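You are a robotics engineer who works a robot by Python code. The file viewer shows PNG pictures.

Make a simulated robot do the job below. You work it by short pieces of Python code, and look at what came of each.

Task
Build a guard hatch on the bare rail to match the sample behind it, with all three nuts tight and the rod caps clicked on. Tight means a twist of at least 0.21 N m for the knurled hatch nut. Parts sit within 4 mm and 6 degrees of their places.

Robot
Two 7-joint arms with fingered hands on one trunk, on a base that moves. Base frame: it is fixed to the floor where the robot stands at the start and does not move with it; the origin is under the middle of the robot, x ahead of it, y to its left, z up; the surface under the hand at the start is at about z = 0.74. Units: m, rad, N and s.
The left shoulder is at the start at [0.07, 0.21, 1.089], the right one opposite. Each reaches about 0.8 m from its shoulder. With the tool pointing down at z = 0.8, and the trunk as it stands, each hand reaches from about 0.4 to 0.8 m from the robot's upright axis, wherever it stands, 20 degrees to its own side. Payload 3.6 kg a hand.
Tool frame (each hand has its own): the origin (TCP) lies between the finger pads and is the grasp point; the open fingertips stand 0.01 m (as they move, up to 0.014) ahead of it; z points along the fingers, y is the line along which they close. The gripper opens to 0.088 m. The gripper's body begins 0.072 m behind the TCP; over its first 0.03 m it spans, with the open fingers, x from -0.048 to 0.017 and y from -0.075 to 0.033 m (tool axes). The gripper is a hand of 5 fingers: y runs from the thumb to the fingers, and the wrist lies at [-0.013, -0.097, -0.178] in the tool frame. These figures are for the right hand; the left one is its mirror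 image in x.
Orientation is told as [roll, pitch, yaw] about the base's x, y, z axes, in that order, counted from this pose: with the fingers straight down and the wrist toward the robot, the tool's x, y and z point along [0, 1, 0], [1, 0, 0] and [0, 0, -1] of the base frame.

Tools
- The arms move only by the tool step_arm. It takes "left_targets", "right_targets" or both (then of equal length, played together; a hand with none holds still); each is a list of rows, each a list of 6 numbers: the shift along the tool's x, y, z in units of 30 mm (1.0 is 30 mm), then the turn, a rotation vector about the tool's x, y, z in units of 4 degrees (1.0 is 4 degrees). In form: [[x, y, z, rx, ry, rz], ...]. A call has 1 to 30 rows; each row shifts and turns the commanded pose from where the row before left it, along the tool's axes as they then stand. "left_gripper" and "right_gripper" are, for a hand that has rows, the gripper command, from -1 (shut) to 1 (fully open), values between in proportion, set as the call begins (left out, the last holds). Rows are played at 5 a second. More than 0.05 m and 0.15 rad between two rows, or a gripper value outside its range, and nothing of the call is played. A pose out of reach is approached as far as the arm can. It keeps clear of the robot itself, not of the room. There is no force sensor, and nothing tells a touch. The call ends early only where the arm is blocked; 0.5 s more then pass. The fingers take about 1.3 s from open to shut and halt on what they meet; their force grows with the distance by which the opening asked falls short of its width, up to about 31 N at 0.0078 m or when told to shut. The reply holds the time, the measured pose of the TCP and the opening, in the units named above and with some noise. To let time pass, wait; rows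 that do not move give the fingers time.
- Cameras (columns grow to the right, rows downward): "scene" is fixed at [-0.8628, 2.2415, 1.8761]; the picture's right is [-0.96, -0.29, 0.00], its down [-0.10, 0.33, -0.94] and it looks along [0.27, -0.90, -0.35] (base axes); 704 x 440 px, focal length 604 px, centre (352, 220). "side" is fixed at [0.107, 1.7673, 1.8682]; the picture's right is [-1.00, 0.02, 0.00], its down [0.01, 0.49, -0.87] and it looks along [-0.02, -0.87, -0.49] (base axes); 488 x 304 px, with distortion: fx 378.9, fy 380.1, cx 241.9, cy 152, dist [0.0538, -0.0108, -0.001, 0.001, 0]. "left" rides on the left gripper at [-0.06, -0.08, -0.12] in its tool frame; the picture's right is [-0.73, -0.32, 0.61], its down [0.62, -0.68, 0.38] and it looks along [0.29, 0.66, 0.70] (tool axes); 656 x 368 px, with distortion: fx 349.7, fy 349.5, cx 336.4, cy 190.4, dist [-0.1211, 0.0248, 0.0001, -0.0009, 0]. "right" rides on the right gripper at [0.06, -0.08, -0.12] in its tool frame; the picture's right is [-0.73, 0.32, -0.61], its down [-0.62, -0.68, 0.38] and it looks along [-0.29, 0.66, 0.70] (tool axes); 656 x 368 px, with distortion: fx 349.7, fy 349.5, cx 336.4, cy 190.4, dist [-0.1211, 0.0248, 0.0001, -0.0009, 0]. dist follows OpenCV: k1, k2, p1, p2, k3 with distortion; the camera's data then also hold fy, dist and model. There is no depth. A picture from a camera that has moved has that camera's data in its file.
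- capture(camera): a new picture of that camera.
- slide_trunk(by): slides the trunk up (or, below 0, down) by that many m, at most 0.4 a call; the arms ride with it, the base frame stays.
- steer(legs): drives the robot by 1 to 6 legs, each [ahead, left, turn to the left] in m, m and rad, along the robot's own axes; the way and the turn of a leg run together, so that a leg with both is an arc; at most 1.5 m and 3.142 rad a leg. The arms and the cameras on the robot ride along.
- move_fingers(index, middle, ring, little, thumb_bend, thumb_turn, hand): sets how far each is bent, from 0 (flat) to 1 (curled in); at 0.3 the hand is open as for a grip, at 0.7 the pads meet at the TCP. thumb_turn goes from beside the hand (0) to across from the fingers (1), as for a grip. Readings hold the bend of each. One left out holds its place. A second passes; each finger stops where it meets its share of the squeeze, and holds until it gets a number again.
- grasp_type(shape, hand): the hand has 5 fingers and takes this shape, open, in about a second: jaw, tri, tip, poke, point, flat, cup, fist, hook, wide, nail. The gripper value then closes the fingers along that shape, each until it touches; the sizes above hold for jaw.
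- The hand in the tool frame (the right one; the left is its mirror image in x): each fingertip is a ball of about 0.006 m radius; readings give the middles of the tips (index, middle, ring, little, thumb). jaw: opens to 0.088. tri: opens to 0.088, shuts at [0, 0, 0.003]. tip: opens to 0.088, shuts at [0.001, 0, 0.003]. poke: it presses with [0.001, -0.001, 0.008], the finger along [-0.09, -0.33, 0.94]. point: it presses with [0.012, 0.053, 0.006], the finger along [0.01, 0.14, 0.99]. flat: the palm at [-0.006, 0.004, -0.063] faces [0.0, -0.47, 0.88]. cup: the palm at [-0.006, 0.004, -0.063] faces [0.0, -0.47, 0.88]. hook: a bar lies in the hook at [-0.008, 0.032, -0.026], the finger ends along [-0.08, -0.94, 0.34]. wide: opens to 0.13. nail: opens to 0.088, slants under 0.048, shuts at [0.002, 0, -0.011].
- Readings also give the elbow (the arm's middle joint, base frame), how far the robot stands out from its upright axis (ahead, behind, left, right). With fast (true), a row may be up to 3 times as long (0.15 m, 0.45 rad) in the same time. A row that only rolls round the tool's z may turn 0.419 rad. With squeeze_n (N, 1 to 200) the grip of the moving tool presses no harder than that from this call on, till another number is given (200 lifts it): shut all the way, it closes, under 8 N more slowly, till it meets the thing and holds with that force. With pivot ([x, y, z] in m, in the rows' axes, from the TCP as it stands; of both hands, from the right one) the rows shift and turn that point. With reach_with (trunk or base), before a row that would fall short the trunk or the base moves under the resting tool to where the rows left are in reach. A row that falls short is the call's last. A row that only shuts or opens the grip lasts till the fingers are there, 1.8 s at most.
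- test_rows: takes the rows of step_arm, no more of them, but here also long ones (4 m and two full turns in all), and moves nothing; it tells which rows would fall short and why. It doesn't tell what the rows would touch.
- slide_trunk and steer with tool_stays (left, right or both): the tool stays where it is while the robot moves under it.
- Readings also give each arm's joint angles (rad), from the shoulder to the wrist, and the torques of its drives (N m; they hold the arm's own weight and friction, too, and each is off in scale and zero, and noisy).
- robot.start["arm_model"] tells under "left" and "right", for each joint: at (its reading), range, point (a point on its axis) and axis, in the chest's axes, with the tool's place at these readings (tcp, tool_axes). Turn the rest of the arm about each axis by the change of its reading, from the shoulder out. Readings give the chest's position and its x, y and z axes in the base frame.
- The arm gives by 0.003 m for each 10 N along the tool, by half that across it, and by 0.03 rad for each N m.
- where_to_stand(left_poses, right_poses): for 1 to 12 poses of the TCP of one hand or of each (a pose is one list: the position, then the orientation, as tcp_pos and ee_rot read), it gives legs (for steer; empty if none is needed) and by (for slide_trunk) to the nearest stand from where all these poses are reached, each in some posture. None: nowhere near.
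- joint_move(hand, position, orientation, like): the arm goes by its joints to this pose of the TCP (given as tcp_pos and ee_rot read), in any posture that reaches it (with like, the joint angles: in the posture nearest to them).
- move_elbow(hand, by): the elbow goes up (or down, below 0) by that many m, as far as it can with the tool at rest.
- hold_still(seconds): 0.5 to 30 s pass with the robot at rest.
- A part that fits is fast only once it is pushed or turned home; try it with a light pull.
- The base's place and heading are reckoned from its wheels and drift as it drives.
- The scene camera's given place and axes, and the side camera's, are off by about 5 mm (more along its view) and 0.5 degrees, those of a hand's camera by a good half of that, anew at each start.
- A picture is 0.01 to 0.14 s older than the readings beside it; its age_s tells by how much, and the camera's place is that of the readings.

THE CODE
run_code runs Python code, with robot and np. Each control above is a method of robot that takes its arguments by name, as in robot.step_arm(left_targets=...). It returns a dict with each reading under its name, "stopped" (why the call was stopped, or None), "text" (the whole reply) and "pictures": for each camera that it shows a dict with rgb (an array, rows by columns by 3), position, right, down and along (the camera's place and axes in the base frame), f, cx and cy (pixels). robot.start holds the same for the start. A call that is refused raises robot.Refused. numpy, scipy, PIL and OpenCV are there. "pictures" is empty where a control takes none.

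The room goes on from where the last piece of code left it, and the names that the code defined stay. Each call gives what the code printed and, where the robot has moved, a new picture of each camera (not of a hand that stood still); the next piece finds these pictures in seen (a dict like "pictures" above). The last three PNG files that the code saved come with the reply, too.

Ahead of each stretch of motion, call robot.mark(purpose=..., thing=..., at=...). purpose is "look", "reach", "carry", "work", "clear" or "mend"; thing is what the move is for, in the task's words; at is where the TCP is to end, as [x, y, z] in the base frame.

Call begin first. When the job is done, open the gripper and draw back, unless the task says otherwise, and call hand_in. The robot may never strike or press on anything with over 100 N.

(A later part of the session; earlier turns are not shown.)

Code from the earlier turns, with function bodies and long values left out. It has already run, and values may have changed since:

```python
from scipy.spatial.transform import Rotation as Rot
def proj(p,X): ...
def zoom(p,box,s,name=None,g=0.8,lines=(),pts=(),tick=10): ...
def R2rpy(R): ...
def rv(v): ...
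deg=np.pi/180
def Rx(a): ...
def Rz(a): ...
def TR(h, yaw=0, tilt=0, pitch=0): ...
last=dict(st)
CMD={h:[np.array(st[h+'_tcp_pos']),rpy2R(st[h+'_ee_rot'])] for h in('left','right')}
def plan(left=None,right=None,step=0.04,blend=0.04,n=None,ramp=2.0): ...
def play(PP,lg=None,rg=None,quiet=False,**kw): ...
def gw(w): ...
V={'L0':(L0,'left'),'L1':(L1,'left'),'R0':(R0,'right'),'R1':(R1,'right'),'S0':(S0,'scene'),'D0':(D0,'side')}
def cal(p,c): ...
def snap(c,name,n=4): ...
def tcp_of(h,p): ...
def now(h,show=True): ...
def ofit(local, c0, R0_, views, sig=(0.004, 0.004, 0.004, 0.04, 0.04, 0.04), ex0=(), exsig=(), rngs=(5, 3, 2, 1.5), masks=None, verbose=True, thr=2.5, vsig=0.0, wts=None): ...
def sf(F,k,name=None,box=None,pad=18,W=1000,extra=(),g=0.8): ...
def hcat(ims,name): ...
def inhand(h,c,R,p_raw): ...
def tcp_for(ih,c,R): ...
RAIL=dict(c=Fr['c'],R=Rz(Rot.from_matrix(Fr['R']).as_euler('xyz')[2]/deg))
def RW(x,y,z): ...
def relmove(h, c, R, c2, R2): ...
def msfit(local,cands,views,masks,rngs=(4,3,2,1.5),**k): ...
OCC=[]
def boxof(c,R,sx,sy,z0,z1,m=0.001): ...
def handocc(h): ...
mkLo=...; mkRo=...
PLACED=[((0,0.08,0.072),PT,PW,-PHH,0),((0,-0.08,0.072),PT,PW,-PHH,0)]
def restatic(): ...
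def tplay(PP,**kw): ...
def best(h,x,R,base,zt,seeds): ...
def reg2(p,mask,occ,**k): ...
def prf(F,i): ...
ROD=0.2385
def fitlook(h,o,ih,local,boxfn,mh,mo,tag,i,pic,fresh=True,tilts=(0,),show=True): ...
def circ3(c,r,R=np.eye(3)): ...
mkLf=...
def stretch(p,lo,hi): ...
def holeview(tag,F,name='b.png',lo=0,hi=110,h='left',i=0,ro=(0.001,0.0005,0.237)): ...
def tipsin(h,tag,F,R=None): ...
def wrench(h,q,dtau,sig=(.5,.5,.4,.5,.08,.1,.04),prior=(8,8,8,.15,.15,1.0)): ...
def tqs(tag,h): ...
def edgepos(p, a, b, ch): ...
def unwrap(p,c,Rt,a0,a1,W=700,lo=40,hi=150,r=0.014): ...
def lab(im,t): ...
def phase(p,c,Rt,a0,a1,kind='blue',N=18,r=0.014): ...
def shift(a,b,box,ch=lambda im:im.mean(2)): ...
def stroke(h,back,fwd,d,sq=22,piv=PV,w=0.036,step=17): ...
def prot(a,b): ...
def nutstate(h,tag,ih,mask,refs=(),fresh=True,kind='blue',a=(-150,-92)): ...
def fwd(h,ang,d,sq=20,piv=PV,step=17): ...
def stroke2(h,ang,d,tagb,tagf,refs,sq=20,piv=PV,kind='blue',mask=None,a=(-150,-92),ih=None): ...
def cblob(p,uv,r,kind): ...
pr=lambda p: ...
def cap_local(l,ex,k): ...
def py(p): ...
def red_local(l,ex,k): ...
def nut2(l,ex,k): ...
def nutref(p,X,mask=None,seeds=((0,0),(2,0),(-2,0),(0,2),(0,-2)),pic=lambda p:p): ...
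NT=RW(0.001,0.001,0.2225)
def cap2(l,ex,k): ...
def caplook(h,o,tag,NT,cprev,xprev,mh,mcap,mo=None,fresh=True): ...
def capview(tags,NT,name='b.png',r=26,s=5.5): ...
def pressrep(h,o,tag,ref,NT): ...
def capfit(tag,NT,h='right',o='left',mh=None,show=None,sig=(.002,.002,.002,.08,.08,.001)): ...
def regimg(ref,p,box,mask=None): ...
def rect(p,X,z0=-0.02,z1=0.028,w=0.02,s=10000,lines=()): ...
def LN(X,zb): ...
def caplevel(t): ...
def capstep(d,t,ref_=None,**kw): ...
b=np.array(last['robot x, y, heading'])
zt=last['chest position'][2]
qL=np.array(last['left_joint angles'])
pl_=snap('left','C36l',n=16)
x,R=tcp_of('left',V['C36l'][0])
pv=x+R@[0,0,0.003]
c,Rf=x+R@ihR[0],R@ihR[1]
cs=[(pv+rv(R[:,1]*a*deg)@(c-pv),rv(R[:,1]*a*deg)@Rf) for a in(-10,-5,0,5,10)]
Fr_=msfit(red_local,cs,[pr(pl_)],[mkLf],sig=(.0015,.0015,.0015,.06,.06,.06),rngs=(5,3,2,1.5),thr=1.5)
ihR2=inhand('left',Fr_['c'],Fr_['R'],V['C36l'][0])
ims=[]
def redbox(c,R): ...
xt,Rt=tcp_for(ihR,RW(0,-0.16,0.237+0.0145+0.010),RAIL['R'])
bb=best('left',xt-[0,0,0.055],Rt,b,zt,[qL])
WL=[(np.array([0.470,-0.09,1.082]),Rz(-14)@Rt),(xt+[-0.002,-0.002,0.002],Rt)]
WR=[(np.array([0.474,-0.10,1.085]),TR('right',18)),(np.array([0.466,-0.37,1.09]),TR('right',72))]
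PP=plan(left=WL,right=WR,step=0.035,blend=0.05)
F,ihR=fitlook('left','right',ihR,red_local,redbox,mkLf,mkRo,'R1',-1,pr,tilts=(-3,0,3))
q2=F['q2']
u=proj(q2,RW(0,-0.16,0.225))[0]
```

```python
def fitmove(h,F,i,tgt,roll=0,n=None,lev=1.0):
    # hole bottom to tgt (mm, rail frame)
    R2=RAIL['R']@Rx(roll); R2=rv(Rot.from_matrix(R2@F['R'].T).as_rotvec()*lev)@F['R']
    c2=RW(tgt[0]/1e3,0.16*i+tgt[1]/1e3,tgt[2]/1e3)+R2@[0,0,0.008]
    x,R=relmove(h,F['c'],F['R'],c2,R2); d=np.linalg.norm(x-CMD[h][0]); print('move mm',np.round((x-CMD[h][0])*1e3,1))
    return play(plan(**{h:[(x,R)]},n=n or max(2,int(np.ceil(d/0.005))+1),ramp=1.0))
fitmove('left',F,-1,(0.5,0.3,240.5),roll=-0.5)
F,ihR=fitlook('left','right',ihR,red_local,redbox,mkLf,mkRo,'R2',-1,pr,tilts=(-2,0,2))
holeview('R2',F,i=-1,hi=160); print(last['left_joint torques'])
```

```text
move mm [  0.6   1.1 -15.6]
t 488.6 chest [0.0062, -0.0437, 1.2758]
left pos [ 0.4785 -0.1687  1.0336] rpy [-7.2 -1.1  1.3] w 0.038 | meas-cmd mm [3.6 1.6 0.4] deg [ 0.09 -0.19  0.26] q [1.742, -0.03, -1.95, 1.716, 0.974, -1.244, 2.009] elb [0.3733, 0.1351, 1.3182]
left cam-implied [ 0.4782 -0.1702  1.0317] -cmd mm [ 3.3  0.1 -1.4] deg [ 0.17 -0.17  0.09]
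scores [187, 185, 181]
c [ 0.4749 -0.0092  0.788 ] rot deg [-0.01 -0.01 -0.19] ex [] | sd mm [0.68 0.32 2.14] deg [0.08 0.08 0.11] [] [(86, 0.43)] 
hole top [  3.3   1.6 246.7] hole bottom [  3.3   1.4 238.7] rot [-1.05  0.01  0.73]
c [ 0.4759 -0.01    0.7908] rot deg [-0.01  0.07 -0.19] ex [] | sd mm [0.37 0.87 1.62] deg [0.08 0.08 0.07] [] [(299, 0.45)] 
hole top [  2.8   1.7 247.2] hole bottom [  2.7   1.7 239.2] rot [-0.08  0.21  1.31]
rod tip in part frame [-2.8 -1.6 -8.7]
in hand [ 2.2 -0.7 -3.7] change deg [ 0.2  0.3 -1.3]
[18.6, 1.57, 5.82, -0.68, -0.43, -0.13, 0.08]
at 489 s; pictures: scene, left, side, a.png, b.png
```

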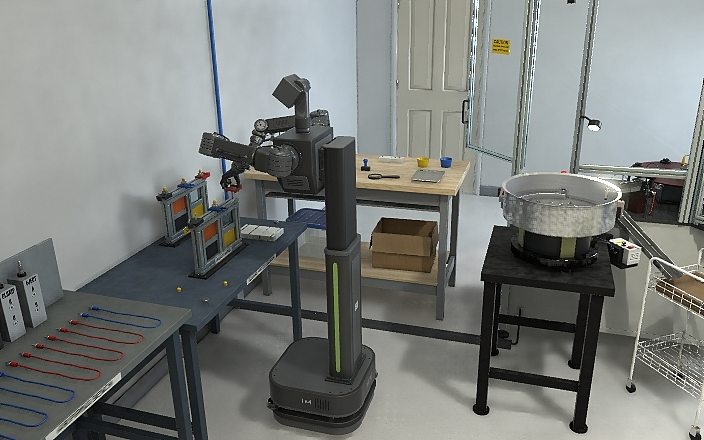

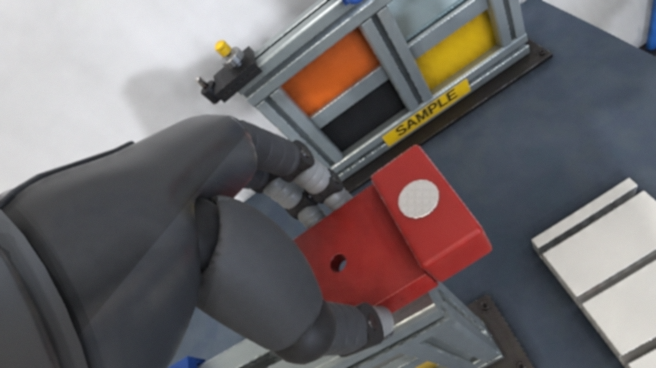

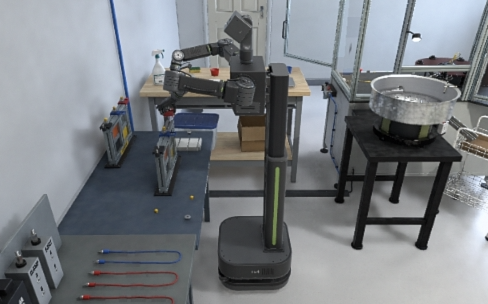

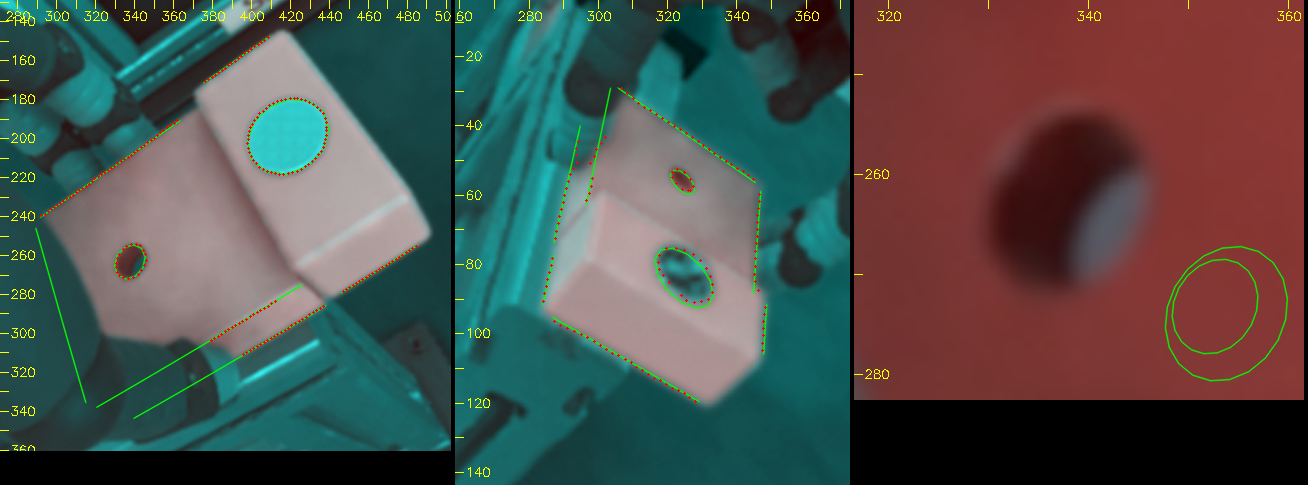

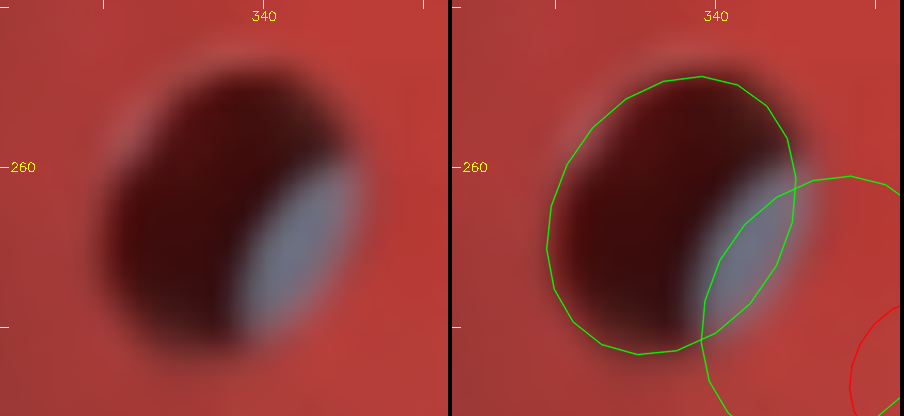

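```python
def rightx(tag,c,R,show=True):
    q2,Fr=reg2(cal(*V[tag+'r']),mkRo,[redbox(c,R)]+handocc('left')); OCC[:]=[]
    F_=ofit(red_local,c,R,[pr(q2)],masks=[mkRo],sig=(.004,.0007,.002,.01,.01,.02),rngs=(4,3,2,1.5),thr=1.5,verbose=False); prf(F_,-1)
    return q2,F_,Fr
q2,F_,Fr=rightx('R2',F['c'],F['R'])
q21,F1_,Fr1=rightx('R1',RW(0,-0.161,0.264),RAIL['R'])
print(F['voff']*1e3)
hcat([sf(Fr,0,box=(240,0,370,170),W=600),sf(F_,0,W=500)],'a.png')
hcat([rect(q21,RW(0,-0.16,0.201),z0=-0.04,z1=0.07,w=0.035,s=6000,lines=[(circ3(RW(0,-0.16,0.201),0.003),(0,255,0))]),rect(q2,RW(0,-0.16,0.201),z0=-0.04,z1=0.07,w=0.035,s=6000,lines=[(circ3(RW(0,-0.16,0.201),0.003),(0,255,0))])],'b.png')
```

```text
c [ 0.4758 -0.0102  0.7914] rot deg [-0.02  0.07 -0.2 ] ex [] | sd mm [0.34 0.74 1.22] deg [0.08 0.08 0.07] [] [(303, 0.44)] 
hole top [  2.3   1.6 246.8] hole bottom [  2.3   1.6 238.8] rot [0.15 0.24 1.45]
c [ 0.4758 -0.0105  0.792 ] rot deg [-0.02  0.1  -0.21] ex [] | sd mm [0.32 0.7  1.05] deg [0.08 0.08 0.07] [] [(324, 0.44)] 
hole top [  0.4  -1.3 263.3] hole bottom [  0.4  -1.1 255.3] rot [ 1.2   0.13 -0.44]
[[ 0.2418 -0.0288 -0.0193]
 [-0.2757  0.0346  0.0476]]
at 489 s; pictures: a.png, b.png
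```

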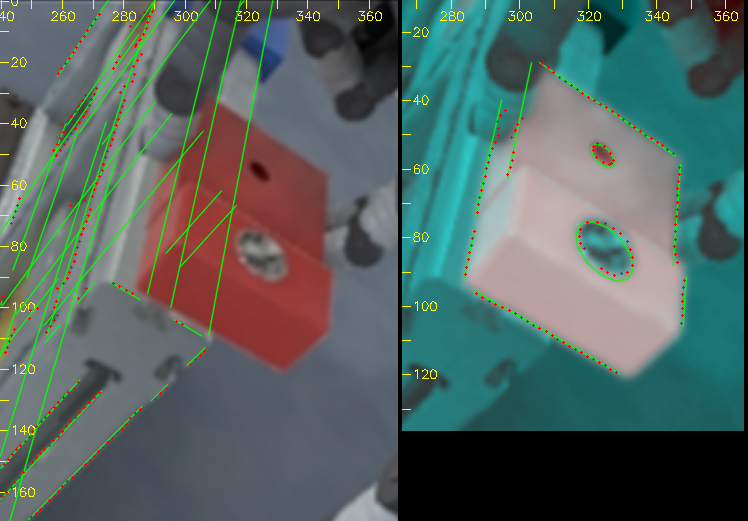

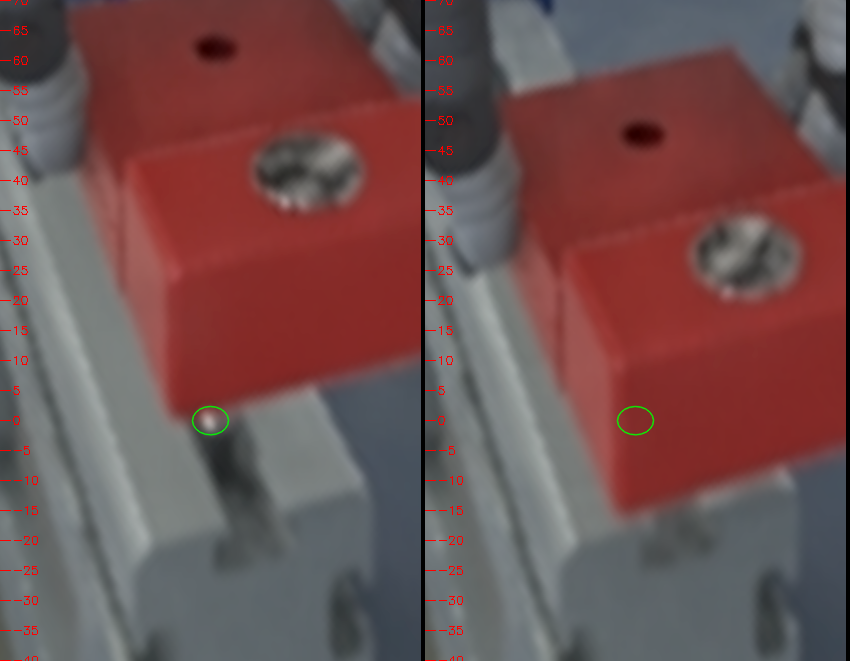

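```python
TQ0=np.array(last['left_joint torques'])
def nudge(h,d,rot=None,n=2):
    x,R=CMD[h]; d=np.array(d)/1e3
    Q=lambda f: R if rot is None else rv(np.array(rot)*deg*f)@R
    return play({h:[(x+d*(k+1)/n,Q((k+1)/n)) for k in range(n)]})
nudge('left',(-2.0,-0.8,-2.2),rot=(0,0,-1.0))
F,ihR=fitlook('left','right',ihR,red_local,redbox,mkLf,mkRo,'R3',-1,pr,tilts=(-2,0,2))
holeview('R3',F,i=-1,hi=160); print(last['left_joint torques'])
```

```text
t 489.5 chest [0.0063, -0.0437, 1.2757]
left pos [ 0.4759 -0.1723  1.0308] rpy [-7.  -1.   0.3] w 0.038 | meas-cmd mm [ 3.  -1.2 -0.2] deg [ 0.26 -0.08  0.23] q [1.738, -0.031, -1.951, 1.723, 0.969, -1.241, 2.004] elb [0.3764, 0.1352, 1.3162]
left cam-implied [ 0.4742 -0.1721  1.0301] -cmd mm [ 1.3 -1.  -0.8] deg [ 0.38 -0.05  0.21]
scores [181, 184, 134]
c [ 0.4773 -0.009   0.7858] rot deg [ 0.03 -0.   -0.16] ex [] | sd mm [0.62 0.36 1.8 ] deg [0.08 0.08 0.11] [] [(96, 0.34)] 
hole top [ -3.3  -0.4 247.6] hole bottom [ -3.4  -0.5 239.6] rot [-0.51  0.24  0.04]
c [ 0.476  -0.0092  0.7889] rot deg [ 0.    0.05 -0.19] ex [] | sd mm [0.37 0.94 1.84] deg [0.08 0.08 0.07] [] [(288, 0.35)] 
hole top [ -2.5  -0.7 247.5] hole bottom [ -2.5  -0.7 239.5] rot [0.09 0.14 0.39]
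rod tip in part frame [ 2.5  0.7 -9. ]
in hand [ 2.2 -0.6 -3.4] change deg [-0.2 -0.   0. ]
[19.27, 2.11, 6.22, -0.79, -0.46, -0.15, 0.07]
at 489 s; pictures: scene, left, side, a.png, b.png
```

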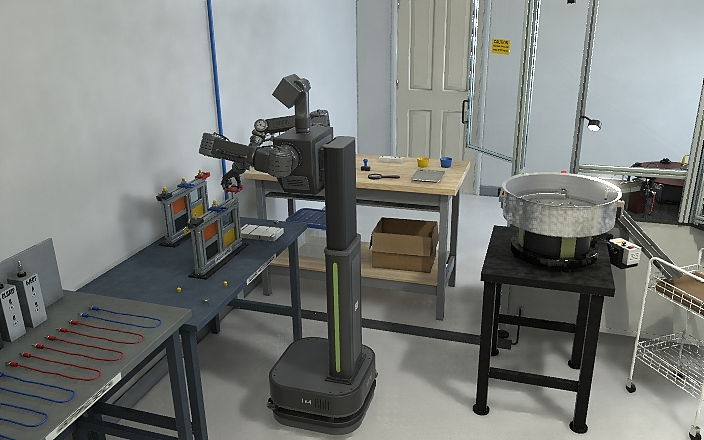

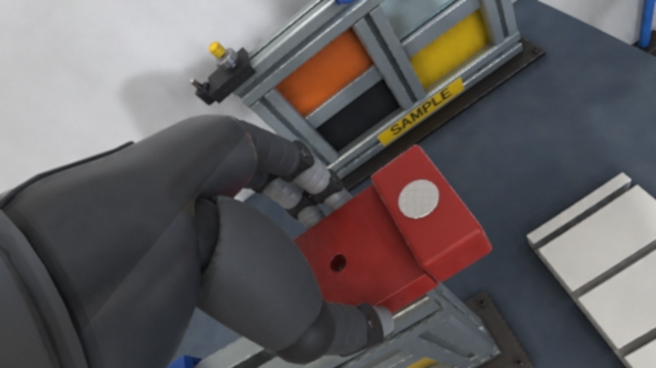

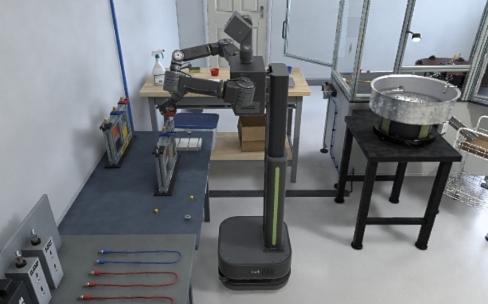

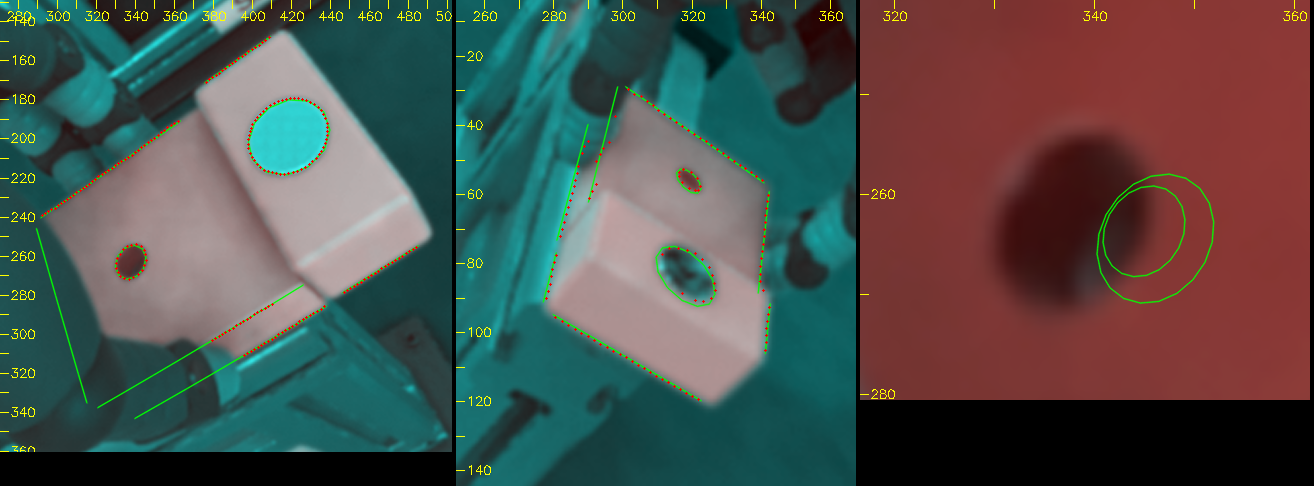

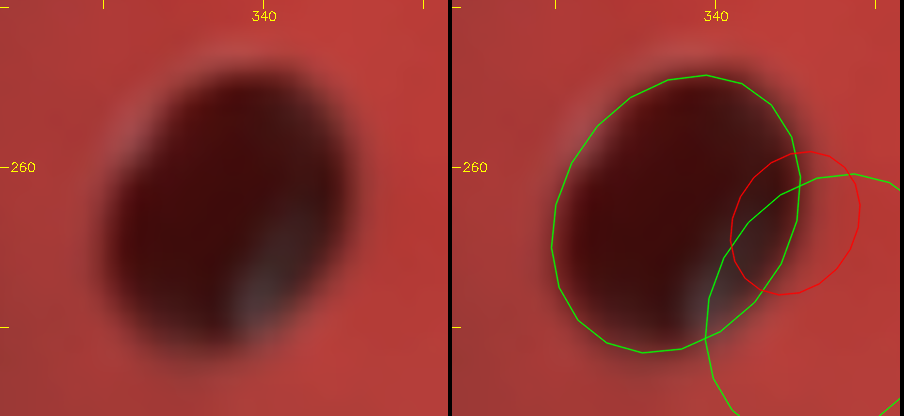

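```python
nudge('left',(1.8,0.7,-0.3))
F,ihR=fitlook('left','right',ihR,red_local,redbox,mkLf,mkRo,'R4',-1,pr,tilts=(-2,0,2))
holeview('R4',F,i=-1,hi=160); print(last['left_joint torques'])
```

```text
t 490.4 chest [0.0064, -0.0436, 1.2757]
left pos [ 0.4767 -0.1701  1.0297] rpy [-7.  -1.   0.3] w 0.038 | meas-cmd mm [ 2.   0.3 -1. ] deg [ 0.26 -0.08  0.23] q [1.737, -0.028, -1.953, 1.717, 0.967, -1.236, 2.0] elb [0.3727, 0.1367, 1.3146]
left cam-implied [ 0.4763 -0.1701  1.0291] -cmd mm [ 1.6  0.3 -1.5] deg [ 0.45 -0.08  0.23]
scores [183, 182, 171]
c [ 0.4773 -0.0075  0.7862] rot deg [ 0.03 -0.   -0.16] ex [] | sd mm [0.63 0.34 1.81] deg [0.08 0.08 0.11] [] [(99, 0.43)] 
hole top [ -1.2   0.1 246.1] hole bottom [ -1.2  -0.  238.1] rot [-0.63  0.2  -0.05]
c [ 0.476  -0.0092  0.7891] rot deg [ 0.    0.05 -0.19] ex [] | sd mm [0.37 0.94 1.86] deg [0.08 0.08 0.07] [] [(285, 0.35)] 
hole top [ -0.5  -0.1 246.3] hole bottom [ -0.5  -0.1 238.3] rot [0.14 0.19 0.38]
rod tip in part frame [ 0.5  0.1 -7.8]
in hand [ 2.2 -0.6 -3.5] change deg [ 0.1 -0.   0. ]
[18.49, 2.2, 6.05, -0.76, -0.48, -0.1, 0.1]
at 490 s; pictures: scene, side, a.png, b.png
```

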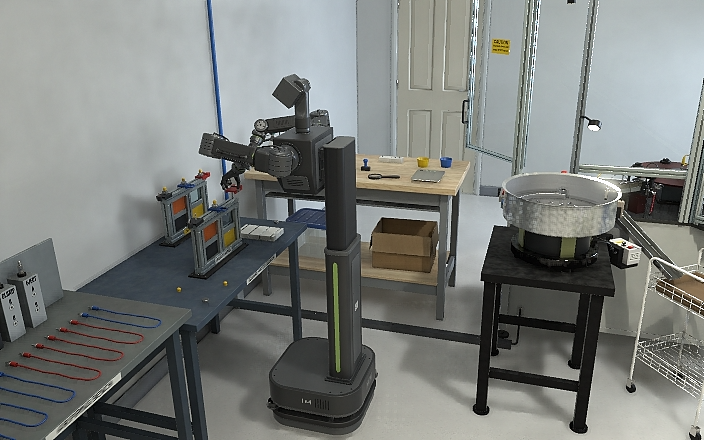

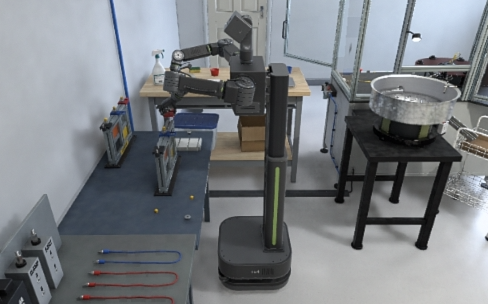

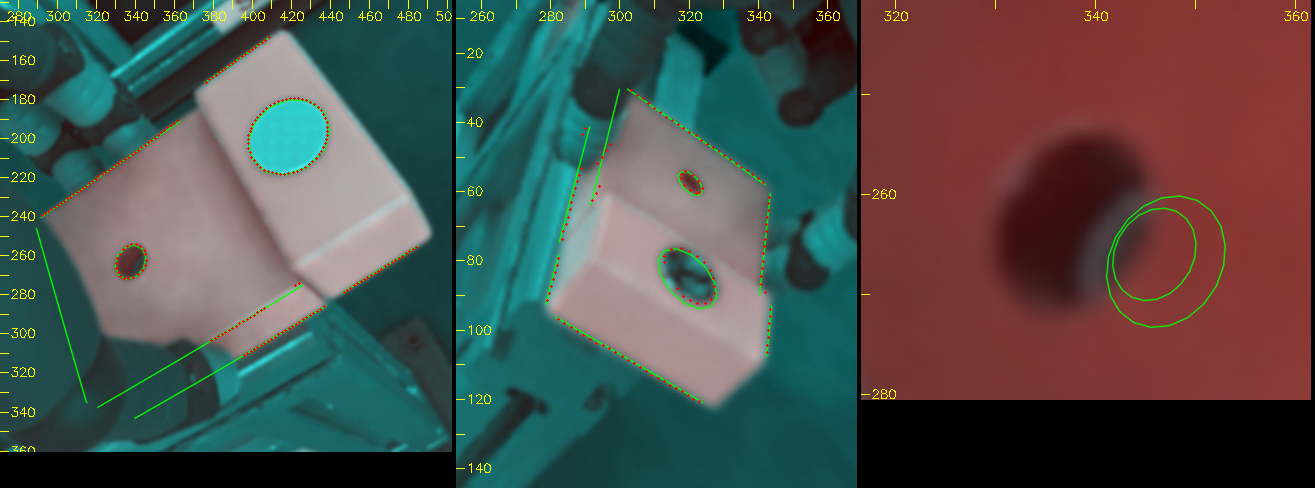

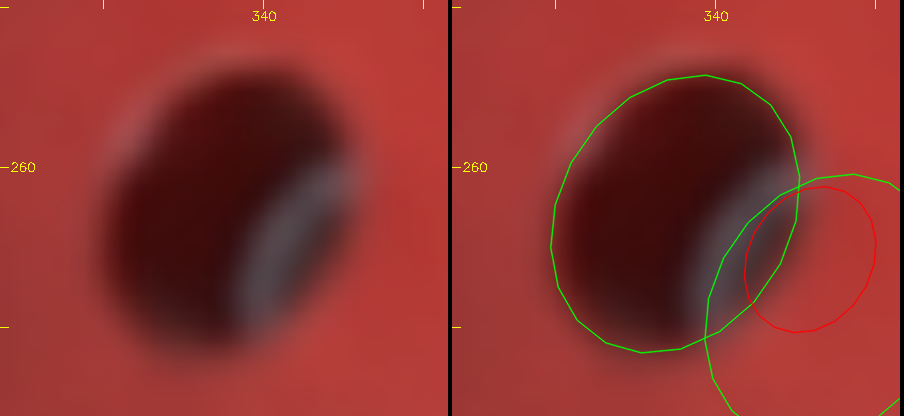

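```python
nudge('left',(0.6,0.3,-5),n=3)
F,ihR=fitlook('left','right',ihR,red_local,redbox,mkLf,mkRo,'R5',-1,pr,tilts=(-6,-3,0,3,6))
holeview('R5',F,i=-1,hi=160); print(last['left_joint torques'])
```

```text
t 491.3 chest [0.0063, -0.0436, 1.2757]
left pos [ 0.4778 -0.1706  1.0254] rpy [-6.8 -1.   0.5] w 0.038 | meas-cmd mm [ 2.5 -0.5 -0.3] deg [ 0.43 -0.08  0.47] q [1.726, -0.03, -1.958, 1.71, 0.958, -1.23, 1.998] elb [0.3738, 0.1347, 1.3095]
left cam-implied [ 0.4787 -0.1699  1.0254] -cmd mm [ 3.4  0.2 -0.3] deg [ 0.45 -0.14  0.28]
scores [181, 190, 184, 173, 173]
c [ 0.4749 -0.0087  0.7875] rot deg [ 0.   -0.   -0.18] ex [] | sd mm [0.66 0.3  2.03] deg [0.08 0.08 0.11] [] [(104, 0.34)] 
hole top [  3.7   1.4 241. ] hole bottom [  3.7   1.3 233. ] rot [-0.72  0.11 -0.04]
c [ 0.476  -0.0093  0.789 ] rot deg [ 0.    0.05 -0.18] ex [] | sd mm [0.37 0.94 1.83] deg [0.08 0.08 0.07] [] [(287, 0.35)] 
hole top [  3.1   1.4 241.4] hole bottom [  3.1   1.5 233.4] rot [0.4  0.33 0.59]
rod tip in part frame [-3.1 -1.4 -2.9]
in hand [ 2.2 -0.8 -3.8] change deg [ 0.2  0.2 -0.2]
[18.58, 1.13, 5.88, -1.09, -0.49, -0.1, 0.12]
at 491 s; pictures: scene, left, side, a.png, b.png
```

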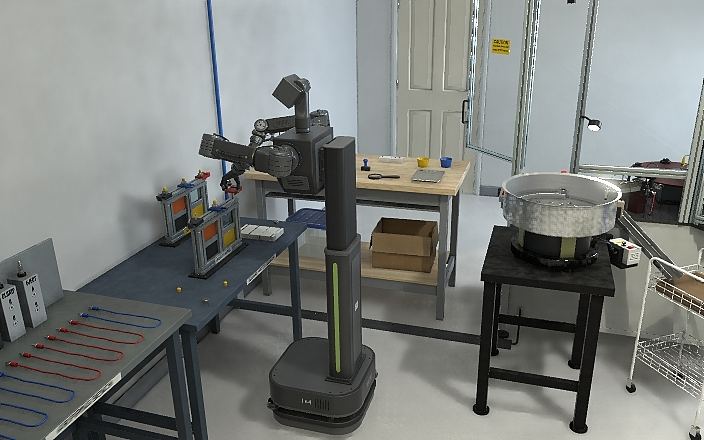

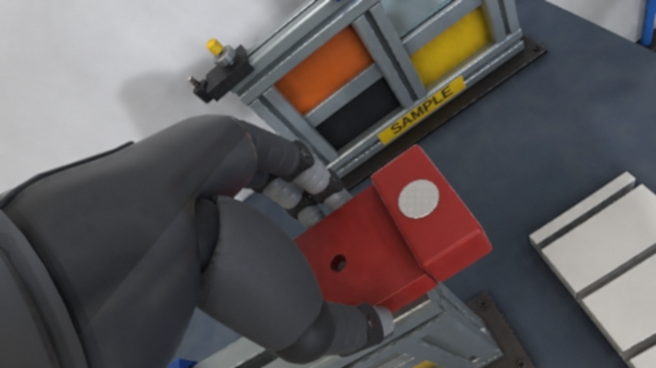

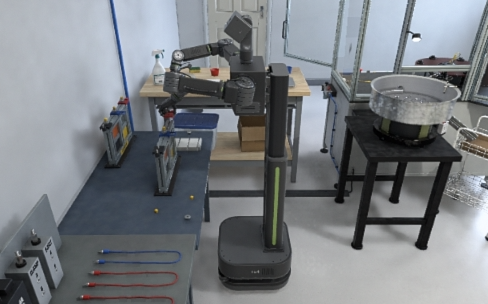

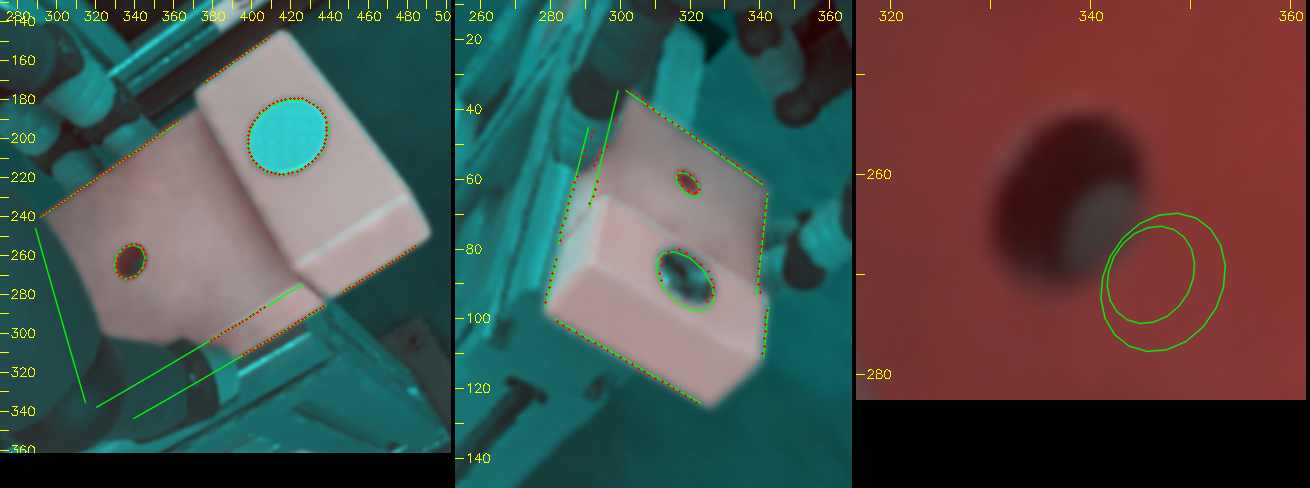

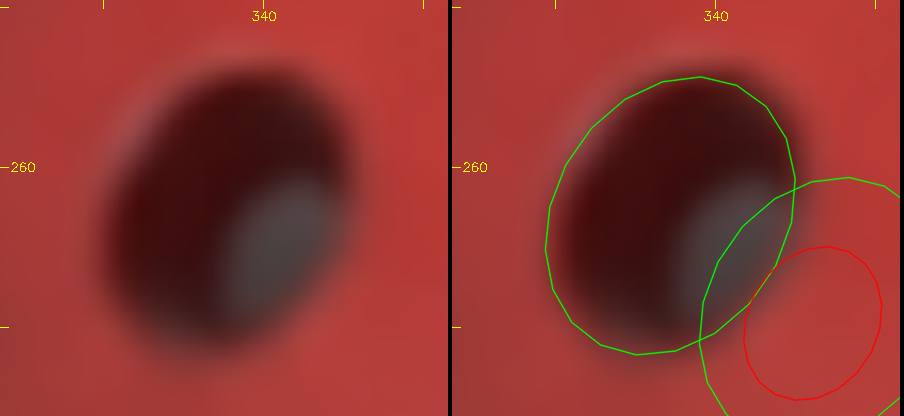

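```python
nudge('left',(-1.0,-0.4,-21),rot=(0,0,-0.4),n=5)
F,ihR=fitlook('left','right',ihR,red_local,redbox,mkLf,mkRo,'R6',-1,pr,tilts=(-6,-3,0,3,6)); print(last['left_joint torques'])
```

```text
t 492.7 chest [0.0076, -0.0442, 1.2756]
left pos [ 0.4767 -0.1705  1.0045] rpy [-7.3 -1.  -0.1] w 0.0385 | meas-cmd mm [ 2.4 -0.  -0.2] deg [-0.03 -0.14  0.28] q [1.663, -0.026, -1.963, 1.702, 0.89, -1.234, 2.005] elb [0.3773, 0.1381, 1.2898]
left cam-implied [ 0.4768 -0.1714  1.0048] -cmd mm [ 2.6 -1.   0.2] deg [ 0.04 -0.18  0.25]
scores [168, 175, 173, 177, 179]
c [ 0.4777 -0.0087  0.7861] rot deg [-0.03 -0.04 -0.16] ex [] | sd mm [0.62 0.32 1.6 ] deg [0.07 0.08 0.11] [] [(119, 0.53)] 
hole top [ -0.6  -1.9 222.2] hole bottom [ -0.6  -1.8 214.2] rot [0.3  0.34 0.84]
c [ 0.4761 -0.0089  0.7882] rot deg [ 0.    0.02 -0.17] ex [] | sd mm [0.39 0.99 1.95] deg [0.08 0.08 0.08] [] [(238, 0.32)] 
hole top [ -0.   -1.7 222.8] hole bottom [ -0.1  -1.6 214.8] rot [0.14 0.39 0.78]
rod tip in part frame [-0.   1.7 15.7]
in hand [ 0.5 -0.3 -3.7] change deg [-0.   0.1 -0.6]
[16.95, 0.52, 5.94, 1.04, -0.11, 0.09, 0.07]
at 493 s; pictures: scene, left, side, a.png
```

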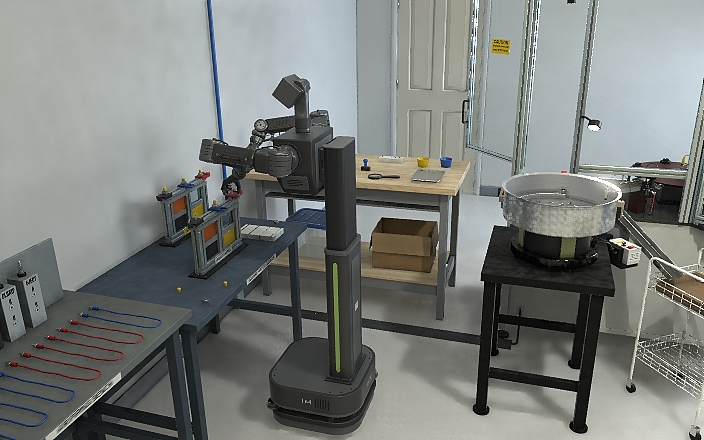

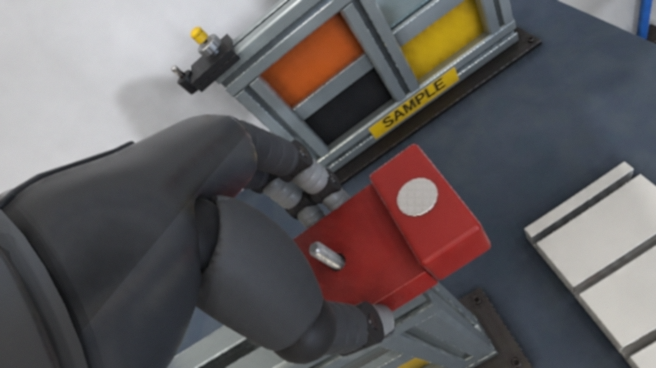

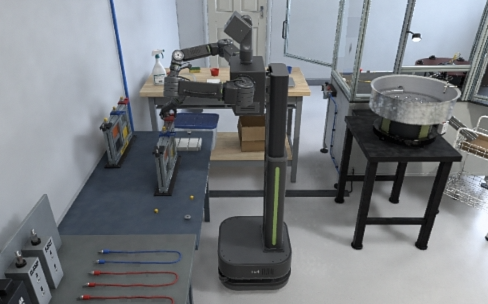

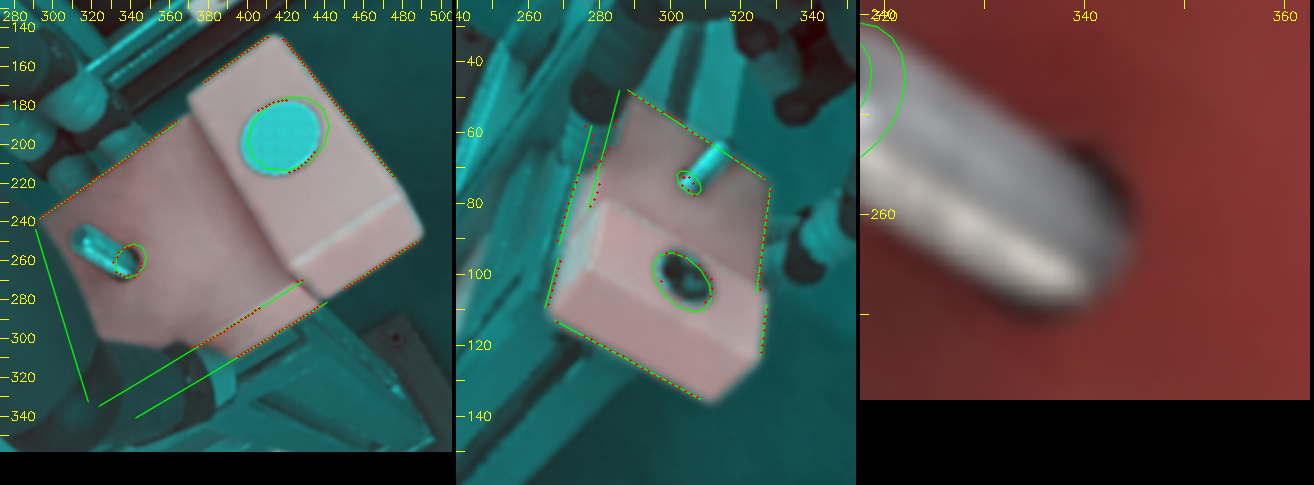

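```python
wrench('left',last['left_joint angles'],tqs('R6l','left')-(tqs('R5l','left')+tqs('R2l','left'))/2)
print(last['left_fingertips'])
```

```text
hand exerts F [-3.  -0.  -0.7] M [-0.02 -0.1  -0.  ] sd [0.96 0.96 1.14 0.14 0.13 0.09]
[[-0.0077, 0.0279, 0.004], [0.0082, 0.0288, 0.0028], [0.0208, -0.0041, -0.0556], [0.0312, -0.0053, -0.0592], [-0.0007, -0.0274, 0.0017]]
at 493 s; pictures: none, as the robot has not moved
```

```python
nudge('left',(1.0,0.3,-9),rot=(0,0,-0.2),n=3)
snap('left','R7l',n=4); wrench('left',last['left_joint angles'],tqs('R7l','left')-(tqs('R5l','left')+tqs('R2l','left'))/2)
F,ihR=fitlook('left','right',ihR,red_local,redbox,mkLf,mkRo,'R7',-1,pr,tilts=(-3,0,3)); print(last['left_joint torques'])
```

```text
t 493.9 chest [0.0058, -0.0435, 1.2738]
left pos [ 0.478  -0.169   0.9957] rpy [-7.2 -1.  -0.7] w 0.0345 | meas-cmd mm [2.7 1.2 0. ] deg [ 0.03 -0.14 -0.2 ] q [1.644, -0.024, -1.977, 1.691, 0.869, -1.216, 2.002] elb [0.3776, 0.1401, 1.2852]
hand exerts F [-1.3 -0.1 -0.9] M [ 0.04  0.   -0.05] sd [0.97 0.96 1.16 0.14 0.13 0.09]
left cam-implied [ 0.4769 -0.1694  0.9949] -cmd mm [ 1.6  0.7 -0.8] deg [-0.01 -0.02 -0.1 ]
scores [138, 157, 166]
c [ 0.4771 -0.0082  0.7859] rot deg [-0.06 -0.04 -0.17] ex [] | sd mm [0.62 0.35 1.57] deg [0.06 0.08 0.11] [] [(127, 0.6)] 
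hole top [ -0.3  -1.6 211.9] hole bottom [ -0.9  -1.2 203.9] rot [ 2.95  3.98 -1.15]
c [ 0.476  -0.0089  0.7882] rot deg [ 0.    0.02 -0.16] ex [] | sd mm [0.43 1.   2.  ] deg [0.08 0.07 0.08] [] [(232, 0.29)] 
hole top [  0.5  -1.6 211.7] hole bottom [ -0.   -1.2 203.7] rot [ 2.52  4.1  -1.17]
rod tip in part frame [-2.5  2.8 26.6]
in hand [-0.6 -0.6 -2.6] change deg [3.7 2.4 1.1]
[18.0, 0.49, 5.53, -0.52, -0.2, 0.01, 0.01]
at 494 s; pictures: scene, left, side, a.png
```

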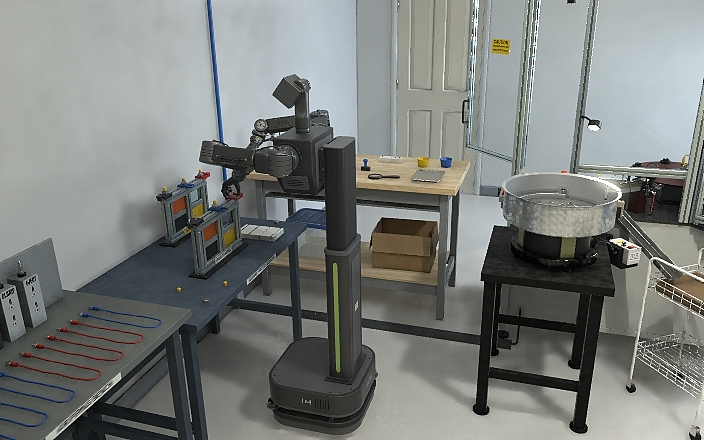

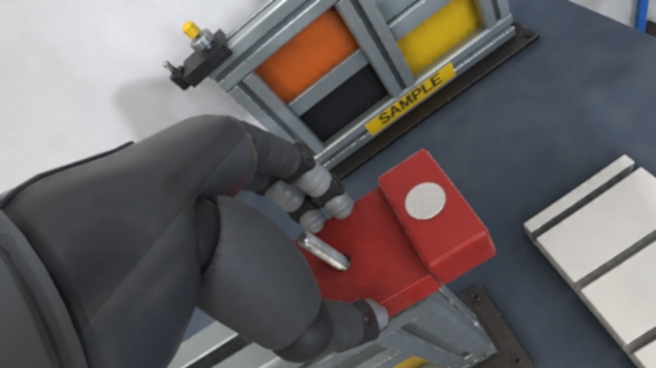

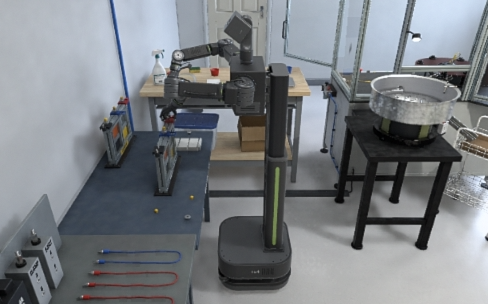

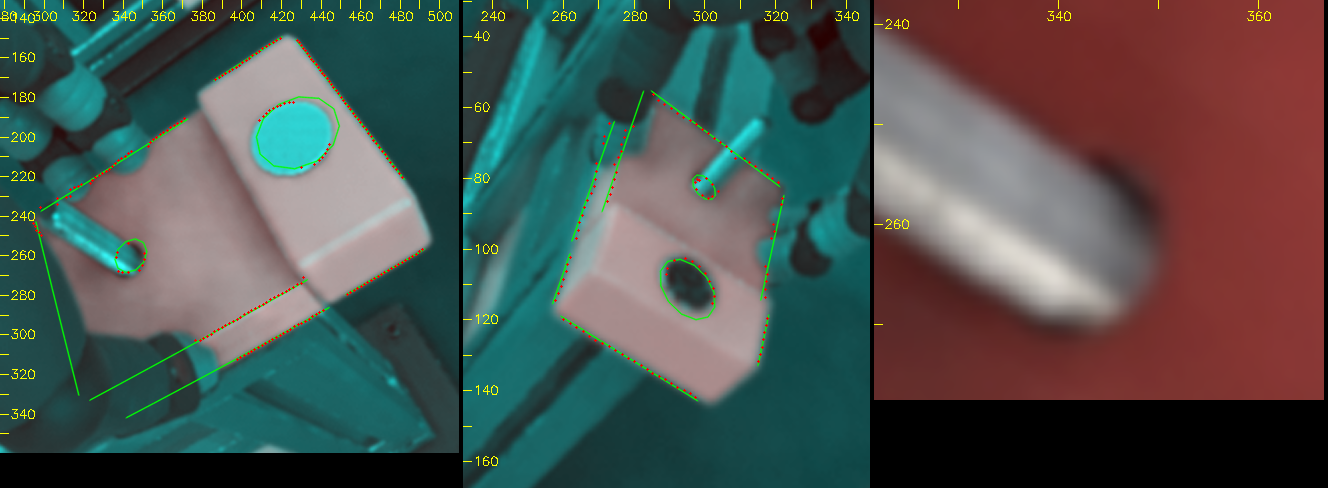

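```python
tipsin('left','R7l',F,F['R'])
nudge('left',(0.3,0,-2.5),n=2)
robot.mark(purpose='clear',thing='red latch',at=[0.476,-0.16,1.03])
x,R=CMD['left']
play({'left':[(x,R),(x,R),(x+[0,0,0.003],R),(x+[0,0,0.012],R)]},lg=gw(0.062))
pl_=snap('left','R8l',n=8); pr_=snap('right','R8r',n=8)
c,Rf=RW(0,-0.16,0.209),RAIL['R']; bx=redbox(c,Rf)
q,_=reg2(pl_,mkLo,[bx]); q2,_=reg2(pr_,mkRo,[bx]+handocc('left')); OCC[:]=[]
F=ofit(red_local,c,Rf,[pr(q),pr(q2)],masks=[mkLo,mkRo],sig=(.002,.002,.002,.03,.03,.03),vsig=0.0005,rngs=(4,3,2,1.5),thr=1.5,verbose=False); prf(F,-1)
hcat([sf(F,0,W=520,g=1.0),sf(F,1,W=560,g=1.0,pad=25)],'a.png')
u=proj(q2,c)[0]; zoom(q2,(u[0]-60,u[1]-45,u[0]+50,u[1]+75),7,'b.png');
```

```text
[[26.4, -9.2, -4.7], [27.2, 6.3, -7.5], [-23.0, -1.0, -9.9]]
t 494.5 chest [0.0053, -0.0434, 1.2738]
left pos [ 0.4786 -0.1686  0.9952] rpy [-7.3 -1.1 -0.7] w 0.0326 | meas-cmd mm [3.  1.6 2. ] deg [-0.03 -0.2  -0.15] q [1.642, -0.024, -1.977, 1.688, 0.867, -1.215, 2.0] elb [0.3765, 0.1368, 1.2864]
t 496.5 chest [0.006, -0.0437, 1.2737]
left pos [ 0.4786 -0.17    1.0036] rpy [-7.2 -1.  -0.8] w 0.0637 | meas-cmd mm [ 3.   0.2 -1.6] deg [ 0.09 -0.08 -0.26] q [1.656, -0.019, -1.96, 1.693, 0.887, -1.225, 1.984] elb [0.3773, 0.1395, 1.2886]
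c [ 0.4774 -0.007   0.786 ] rot deg [-0.04 -0.04 -0.16] ex [] | sd mm [0.62 0.38 1.66] deg [0.07 0.08 0.11] [] [(103, 0.48)] 
c [ 0.476  -0.0088  0.7881] rot deg [ 0.01  0.02 -0.17] ex [] | sd mm [0.4  0.98 1.93] deg [0.08 0.07 0.08] [] [(244, 0.28)] 
hole top [  1.3  -0.4 211.3] hole bottom [  1.1   0.2 203.3] rot [ 4.72  0.93 -0.44]
at 496 s; pictures: scene, left, side, a.png, b.png
```

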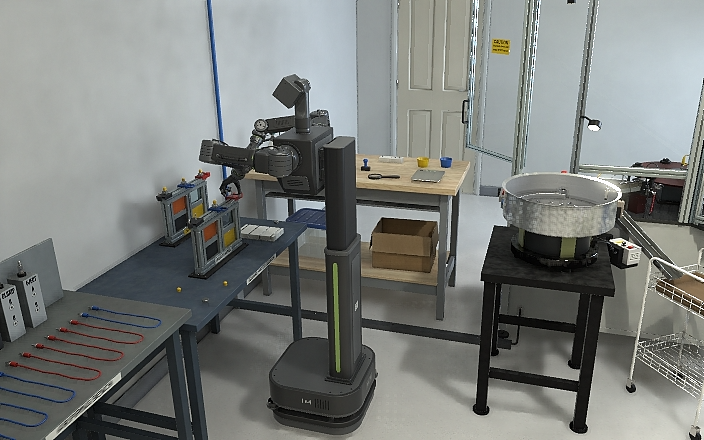

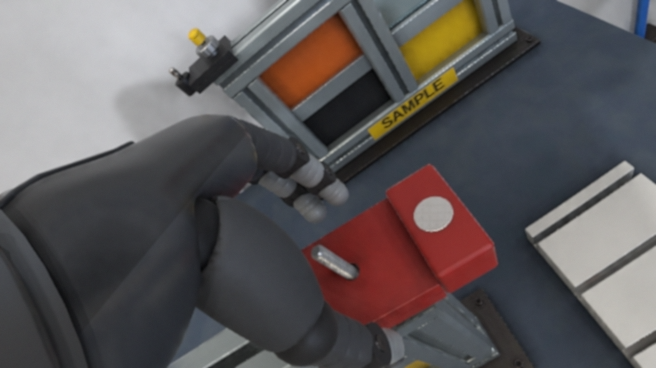

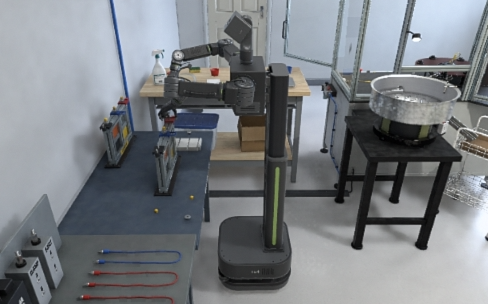

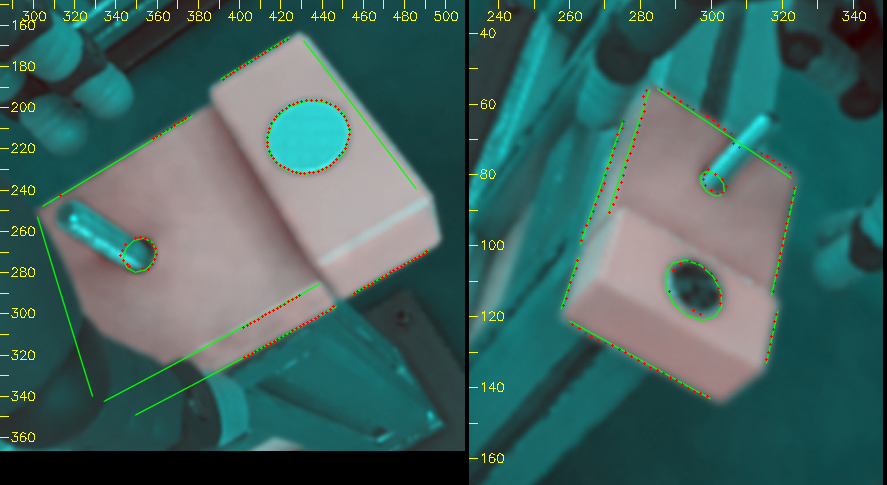

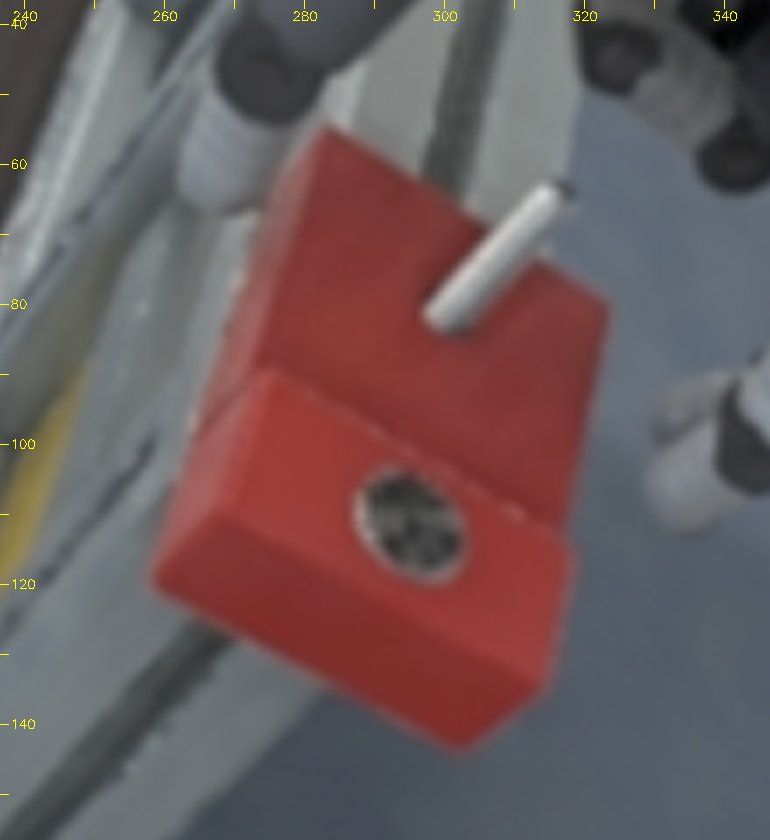

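```python
PLACED.append(redbox(RW(0,-0.16,0.2105),RAIL['R'])) if isinstance(PLACED,list) else print(type(PLACED),PLACED)
```

```text
at 496 s; pictures: none, as the robot has not moved
```

```python
PLACED.pop(); print(PLACED)
PLACED.append(((0,-0.177,0.210),0.026,0.038,-0.016,0.008)); restatic()
robot.mark(purpose='reach',thing='knurled nut for the right rod',at=[0.40,-0.48,0.752])
xl,Rl=CMD['left']
WL=[(xl+[0,0.004,0.055],Rl),(np.array([0.468,-0.09,1.083]),TR('left',-28)),(np.array([0.458,0.04,1.082]),TR('left',-75))]
WR=[(np.array([0.425,-0.455,0.95]),TR('right',35)),(np.array([0.40,-0.48,0.815]),TR('right',10))]
PP=plan(left=WL,right=WR,step=0.032,blend=0.04); print(len(PP['left']))
r=tplay(PP,lg=gw(0.044))
now('right'); pr_=snap('right','N1r',n=8)
u=proj(pr_,[0.40,-0.48,0.755])[0]; print(u); zoom(pr_,(u[0]-70,u[1]-70,u[0]+70,u[1]+70),5,'a.png');
```

```text
[((0, 0.08, 0.072), 0.0025, 0.066, -0.0795, 0), ((0, -0.08, 0.072), 0.0025, 0.066, -0.0795, 0), ((0, 0.08, 0.09), 0.011, 0.0593, -0.023, 0), ((0, -0.08, 0.09), 0.011, 0.0593, -0.023, 0), ((0, 0.08, 0.1645), 0.0025, 0.066, -0.0795, 0), ((0, -0.08, 0.1645), 0.0025, 0.066, -0.0795, 0), ((0, 0, 0.1993), 0.0185, 0.1785, -0.037, 0), ((0, 0.18, 0.2088), 0.025, 0.041, -0.0145, 0.004), ((-0.017, 0, 0.2088), 0.042, 0.022, -0.0145, 0.0), ((0.001, 0.001, 0.223), 0.014, 0.014, -0.014, 0.0)]
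18
t 500.6 chest [0.0047, -0.0424, 1.2717]
left pos [0.4601 0.0388 1.081 ] rpy [  0.2   0.3 -75. ] w 0.0443 | meas-cmd mm [ 2.1 -1.2 -1. ] deg [ 0.32 -0.09 -0.  ] q [1.859, 0.824, -1.965, 1.99, 1.861, -0.703, -0.304] elb [0.2924, 0.3789, 1.3271]
right pos [ 0.4017 -0.4806  0.8128] rpy [0.2 0.1 9.9] w 0.0448 | meas-cmd mm [ 1.7 -0.6 -2.2] deg [ 0.22  0.1  -0.15] q [0.714, 1.424, -1.604, 1.656, 0.293, -0.136, 1.159] elb [0.123, -0.5463, 1.2153]
right cam-implied [ 0.4009 -0.4811  0.8123] -cmd mm [ 0.9 -1.1 -2.7] deg [ 0.27  0.04 -0.13]
[265.3278 279.4805]
at 501 s; pictures: scene, right, left, side, a.png
```

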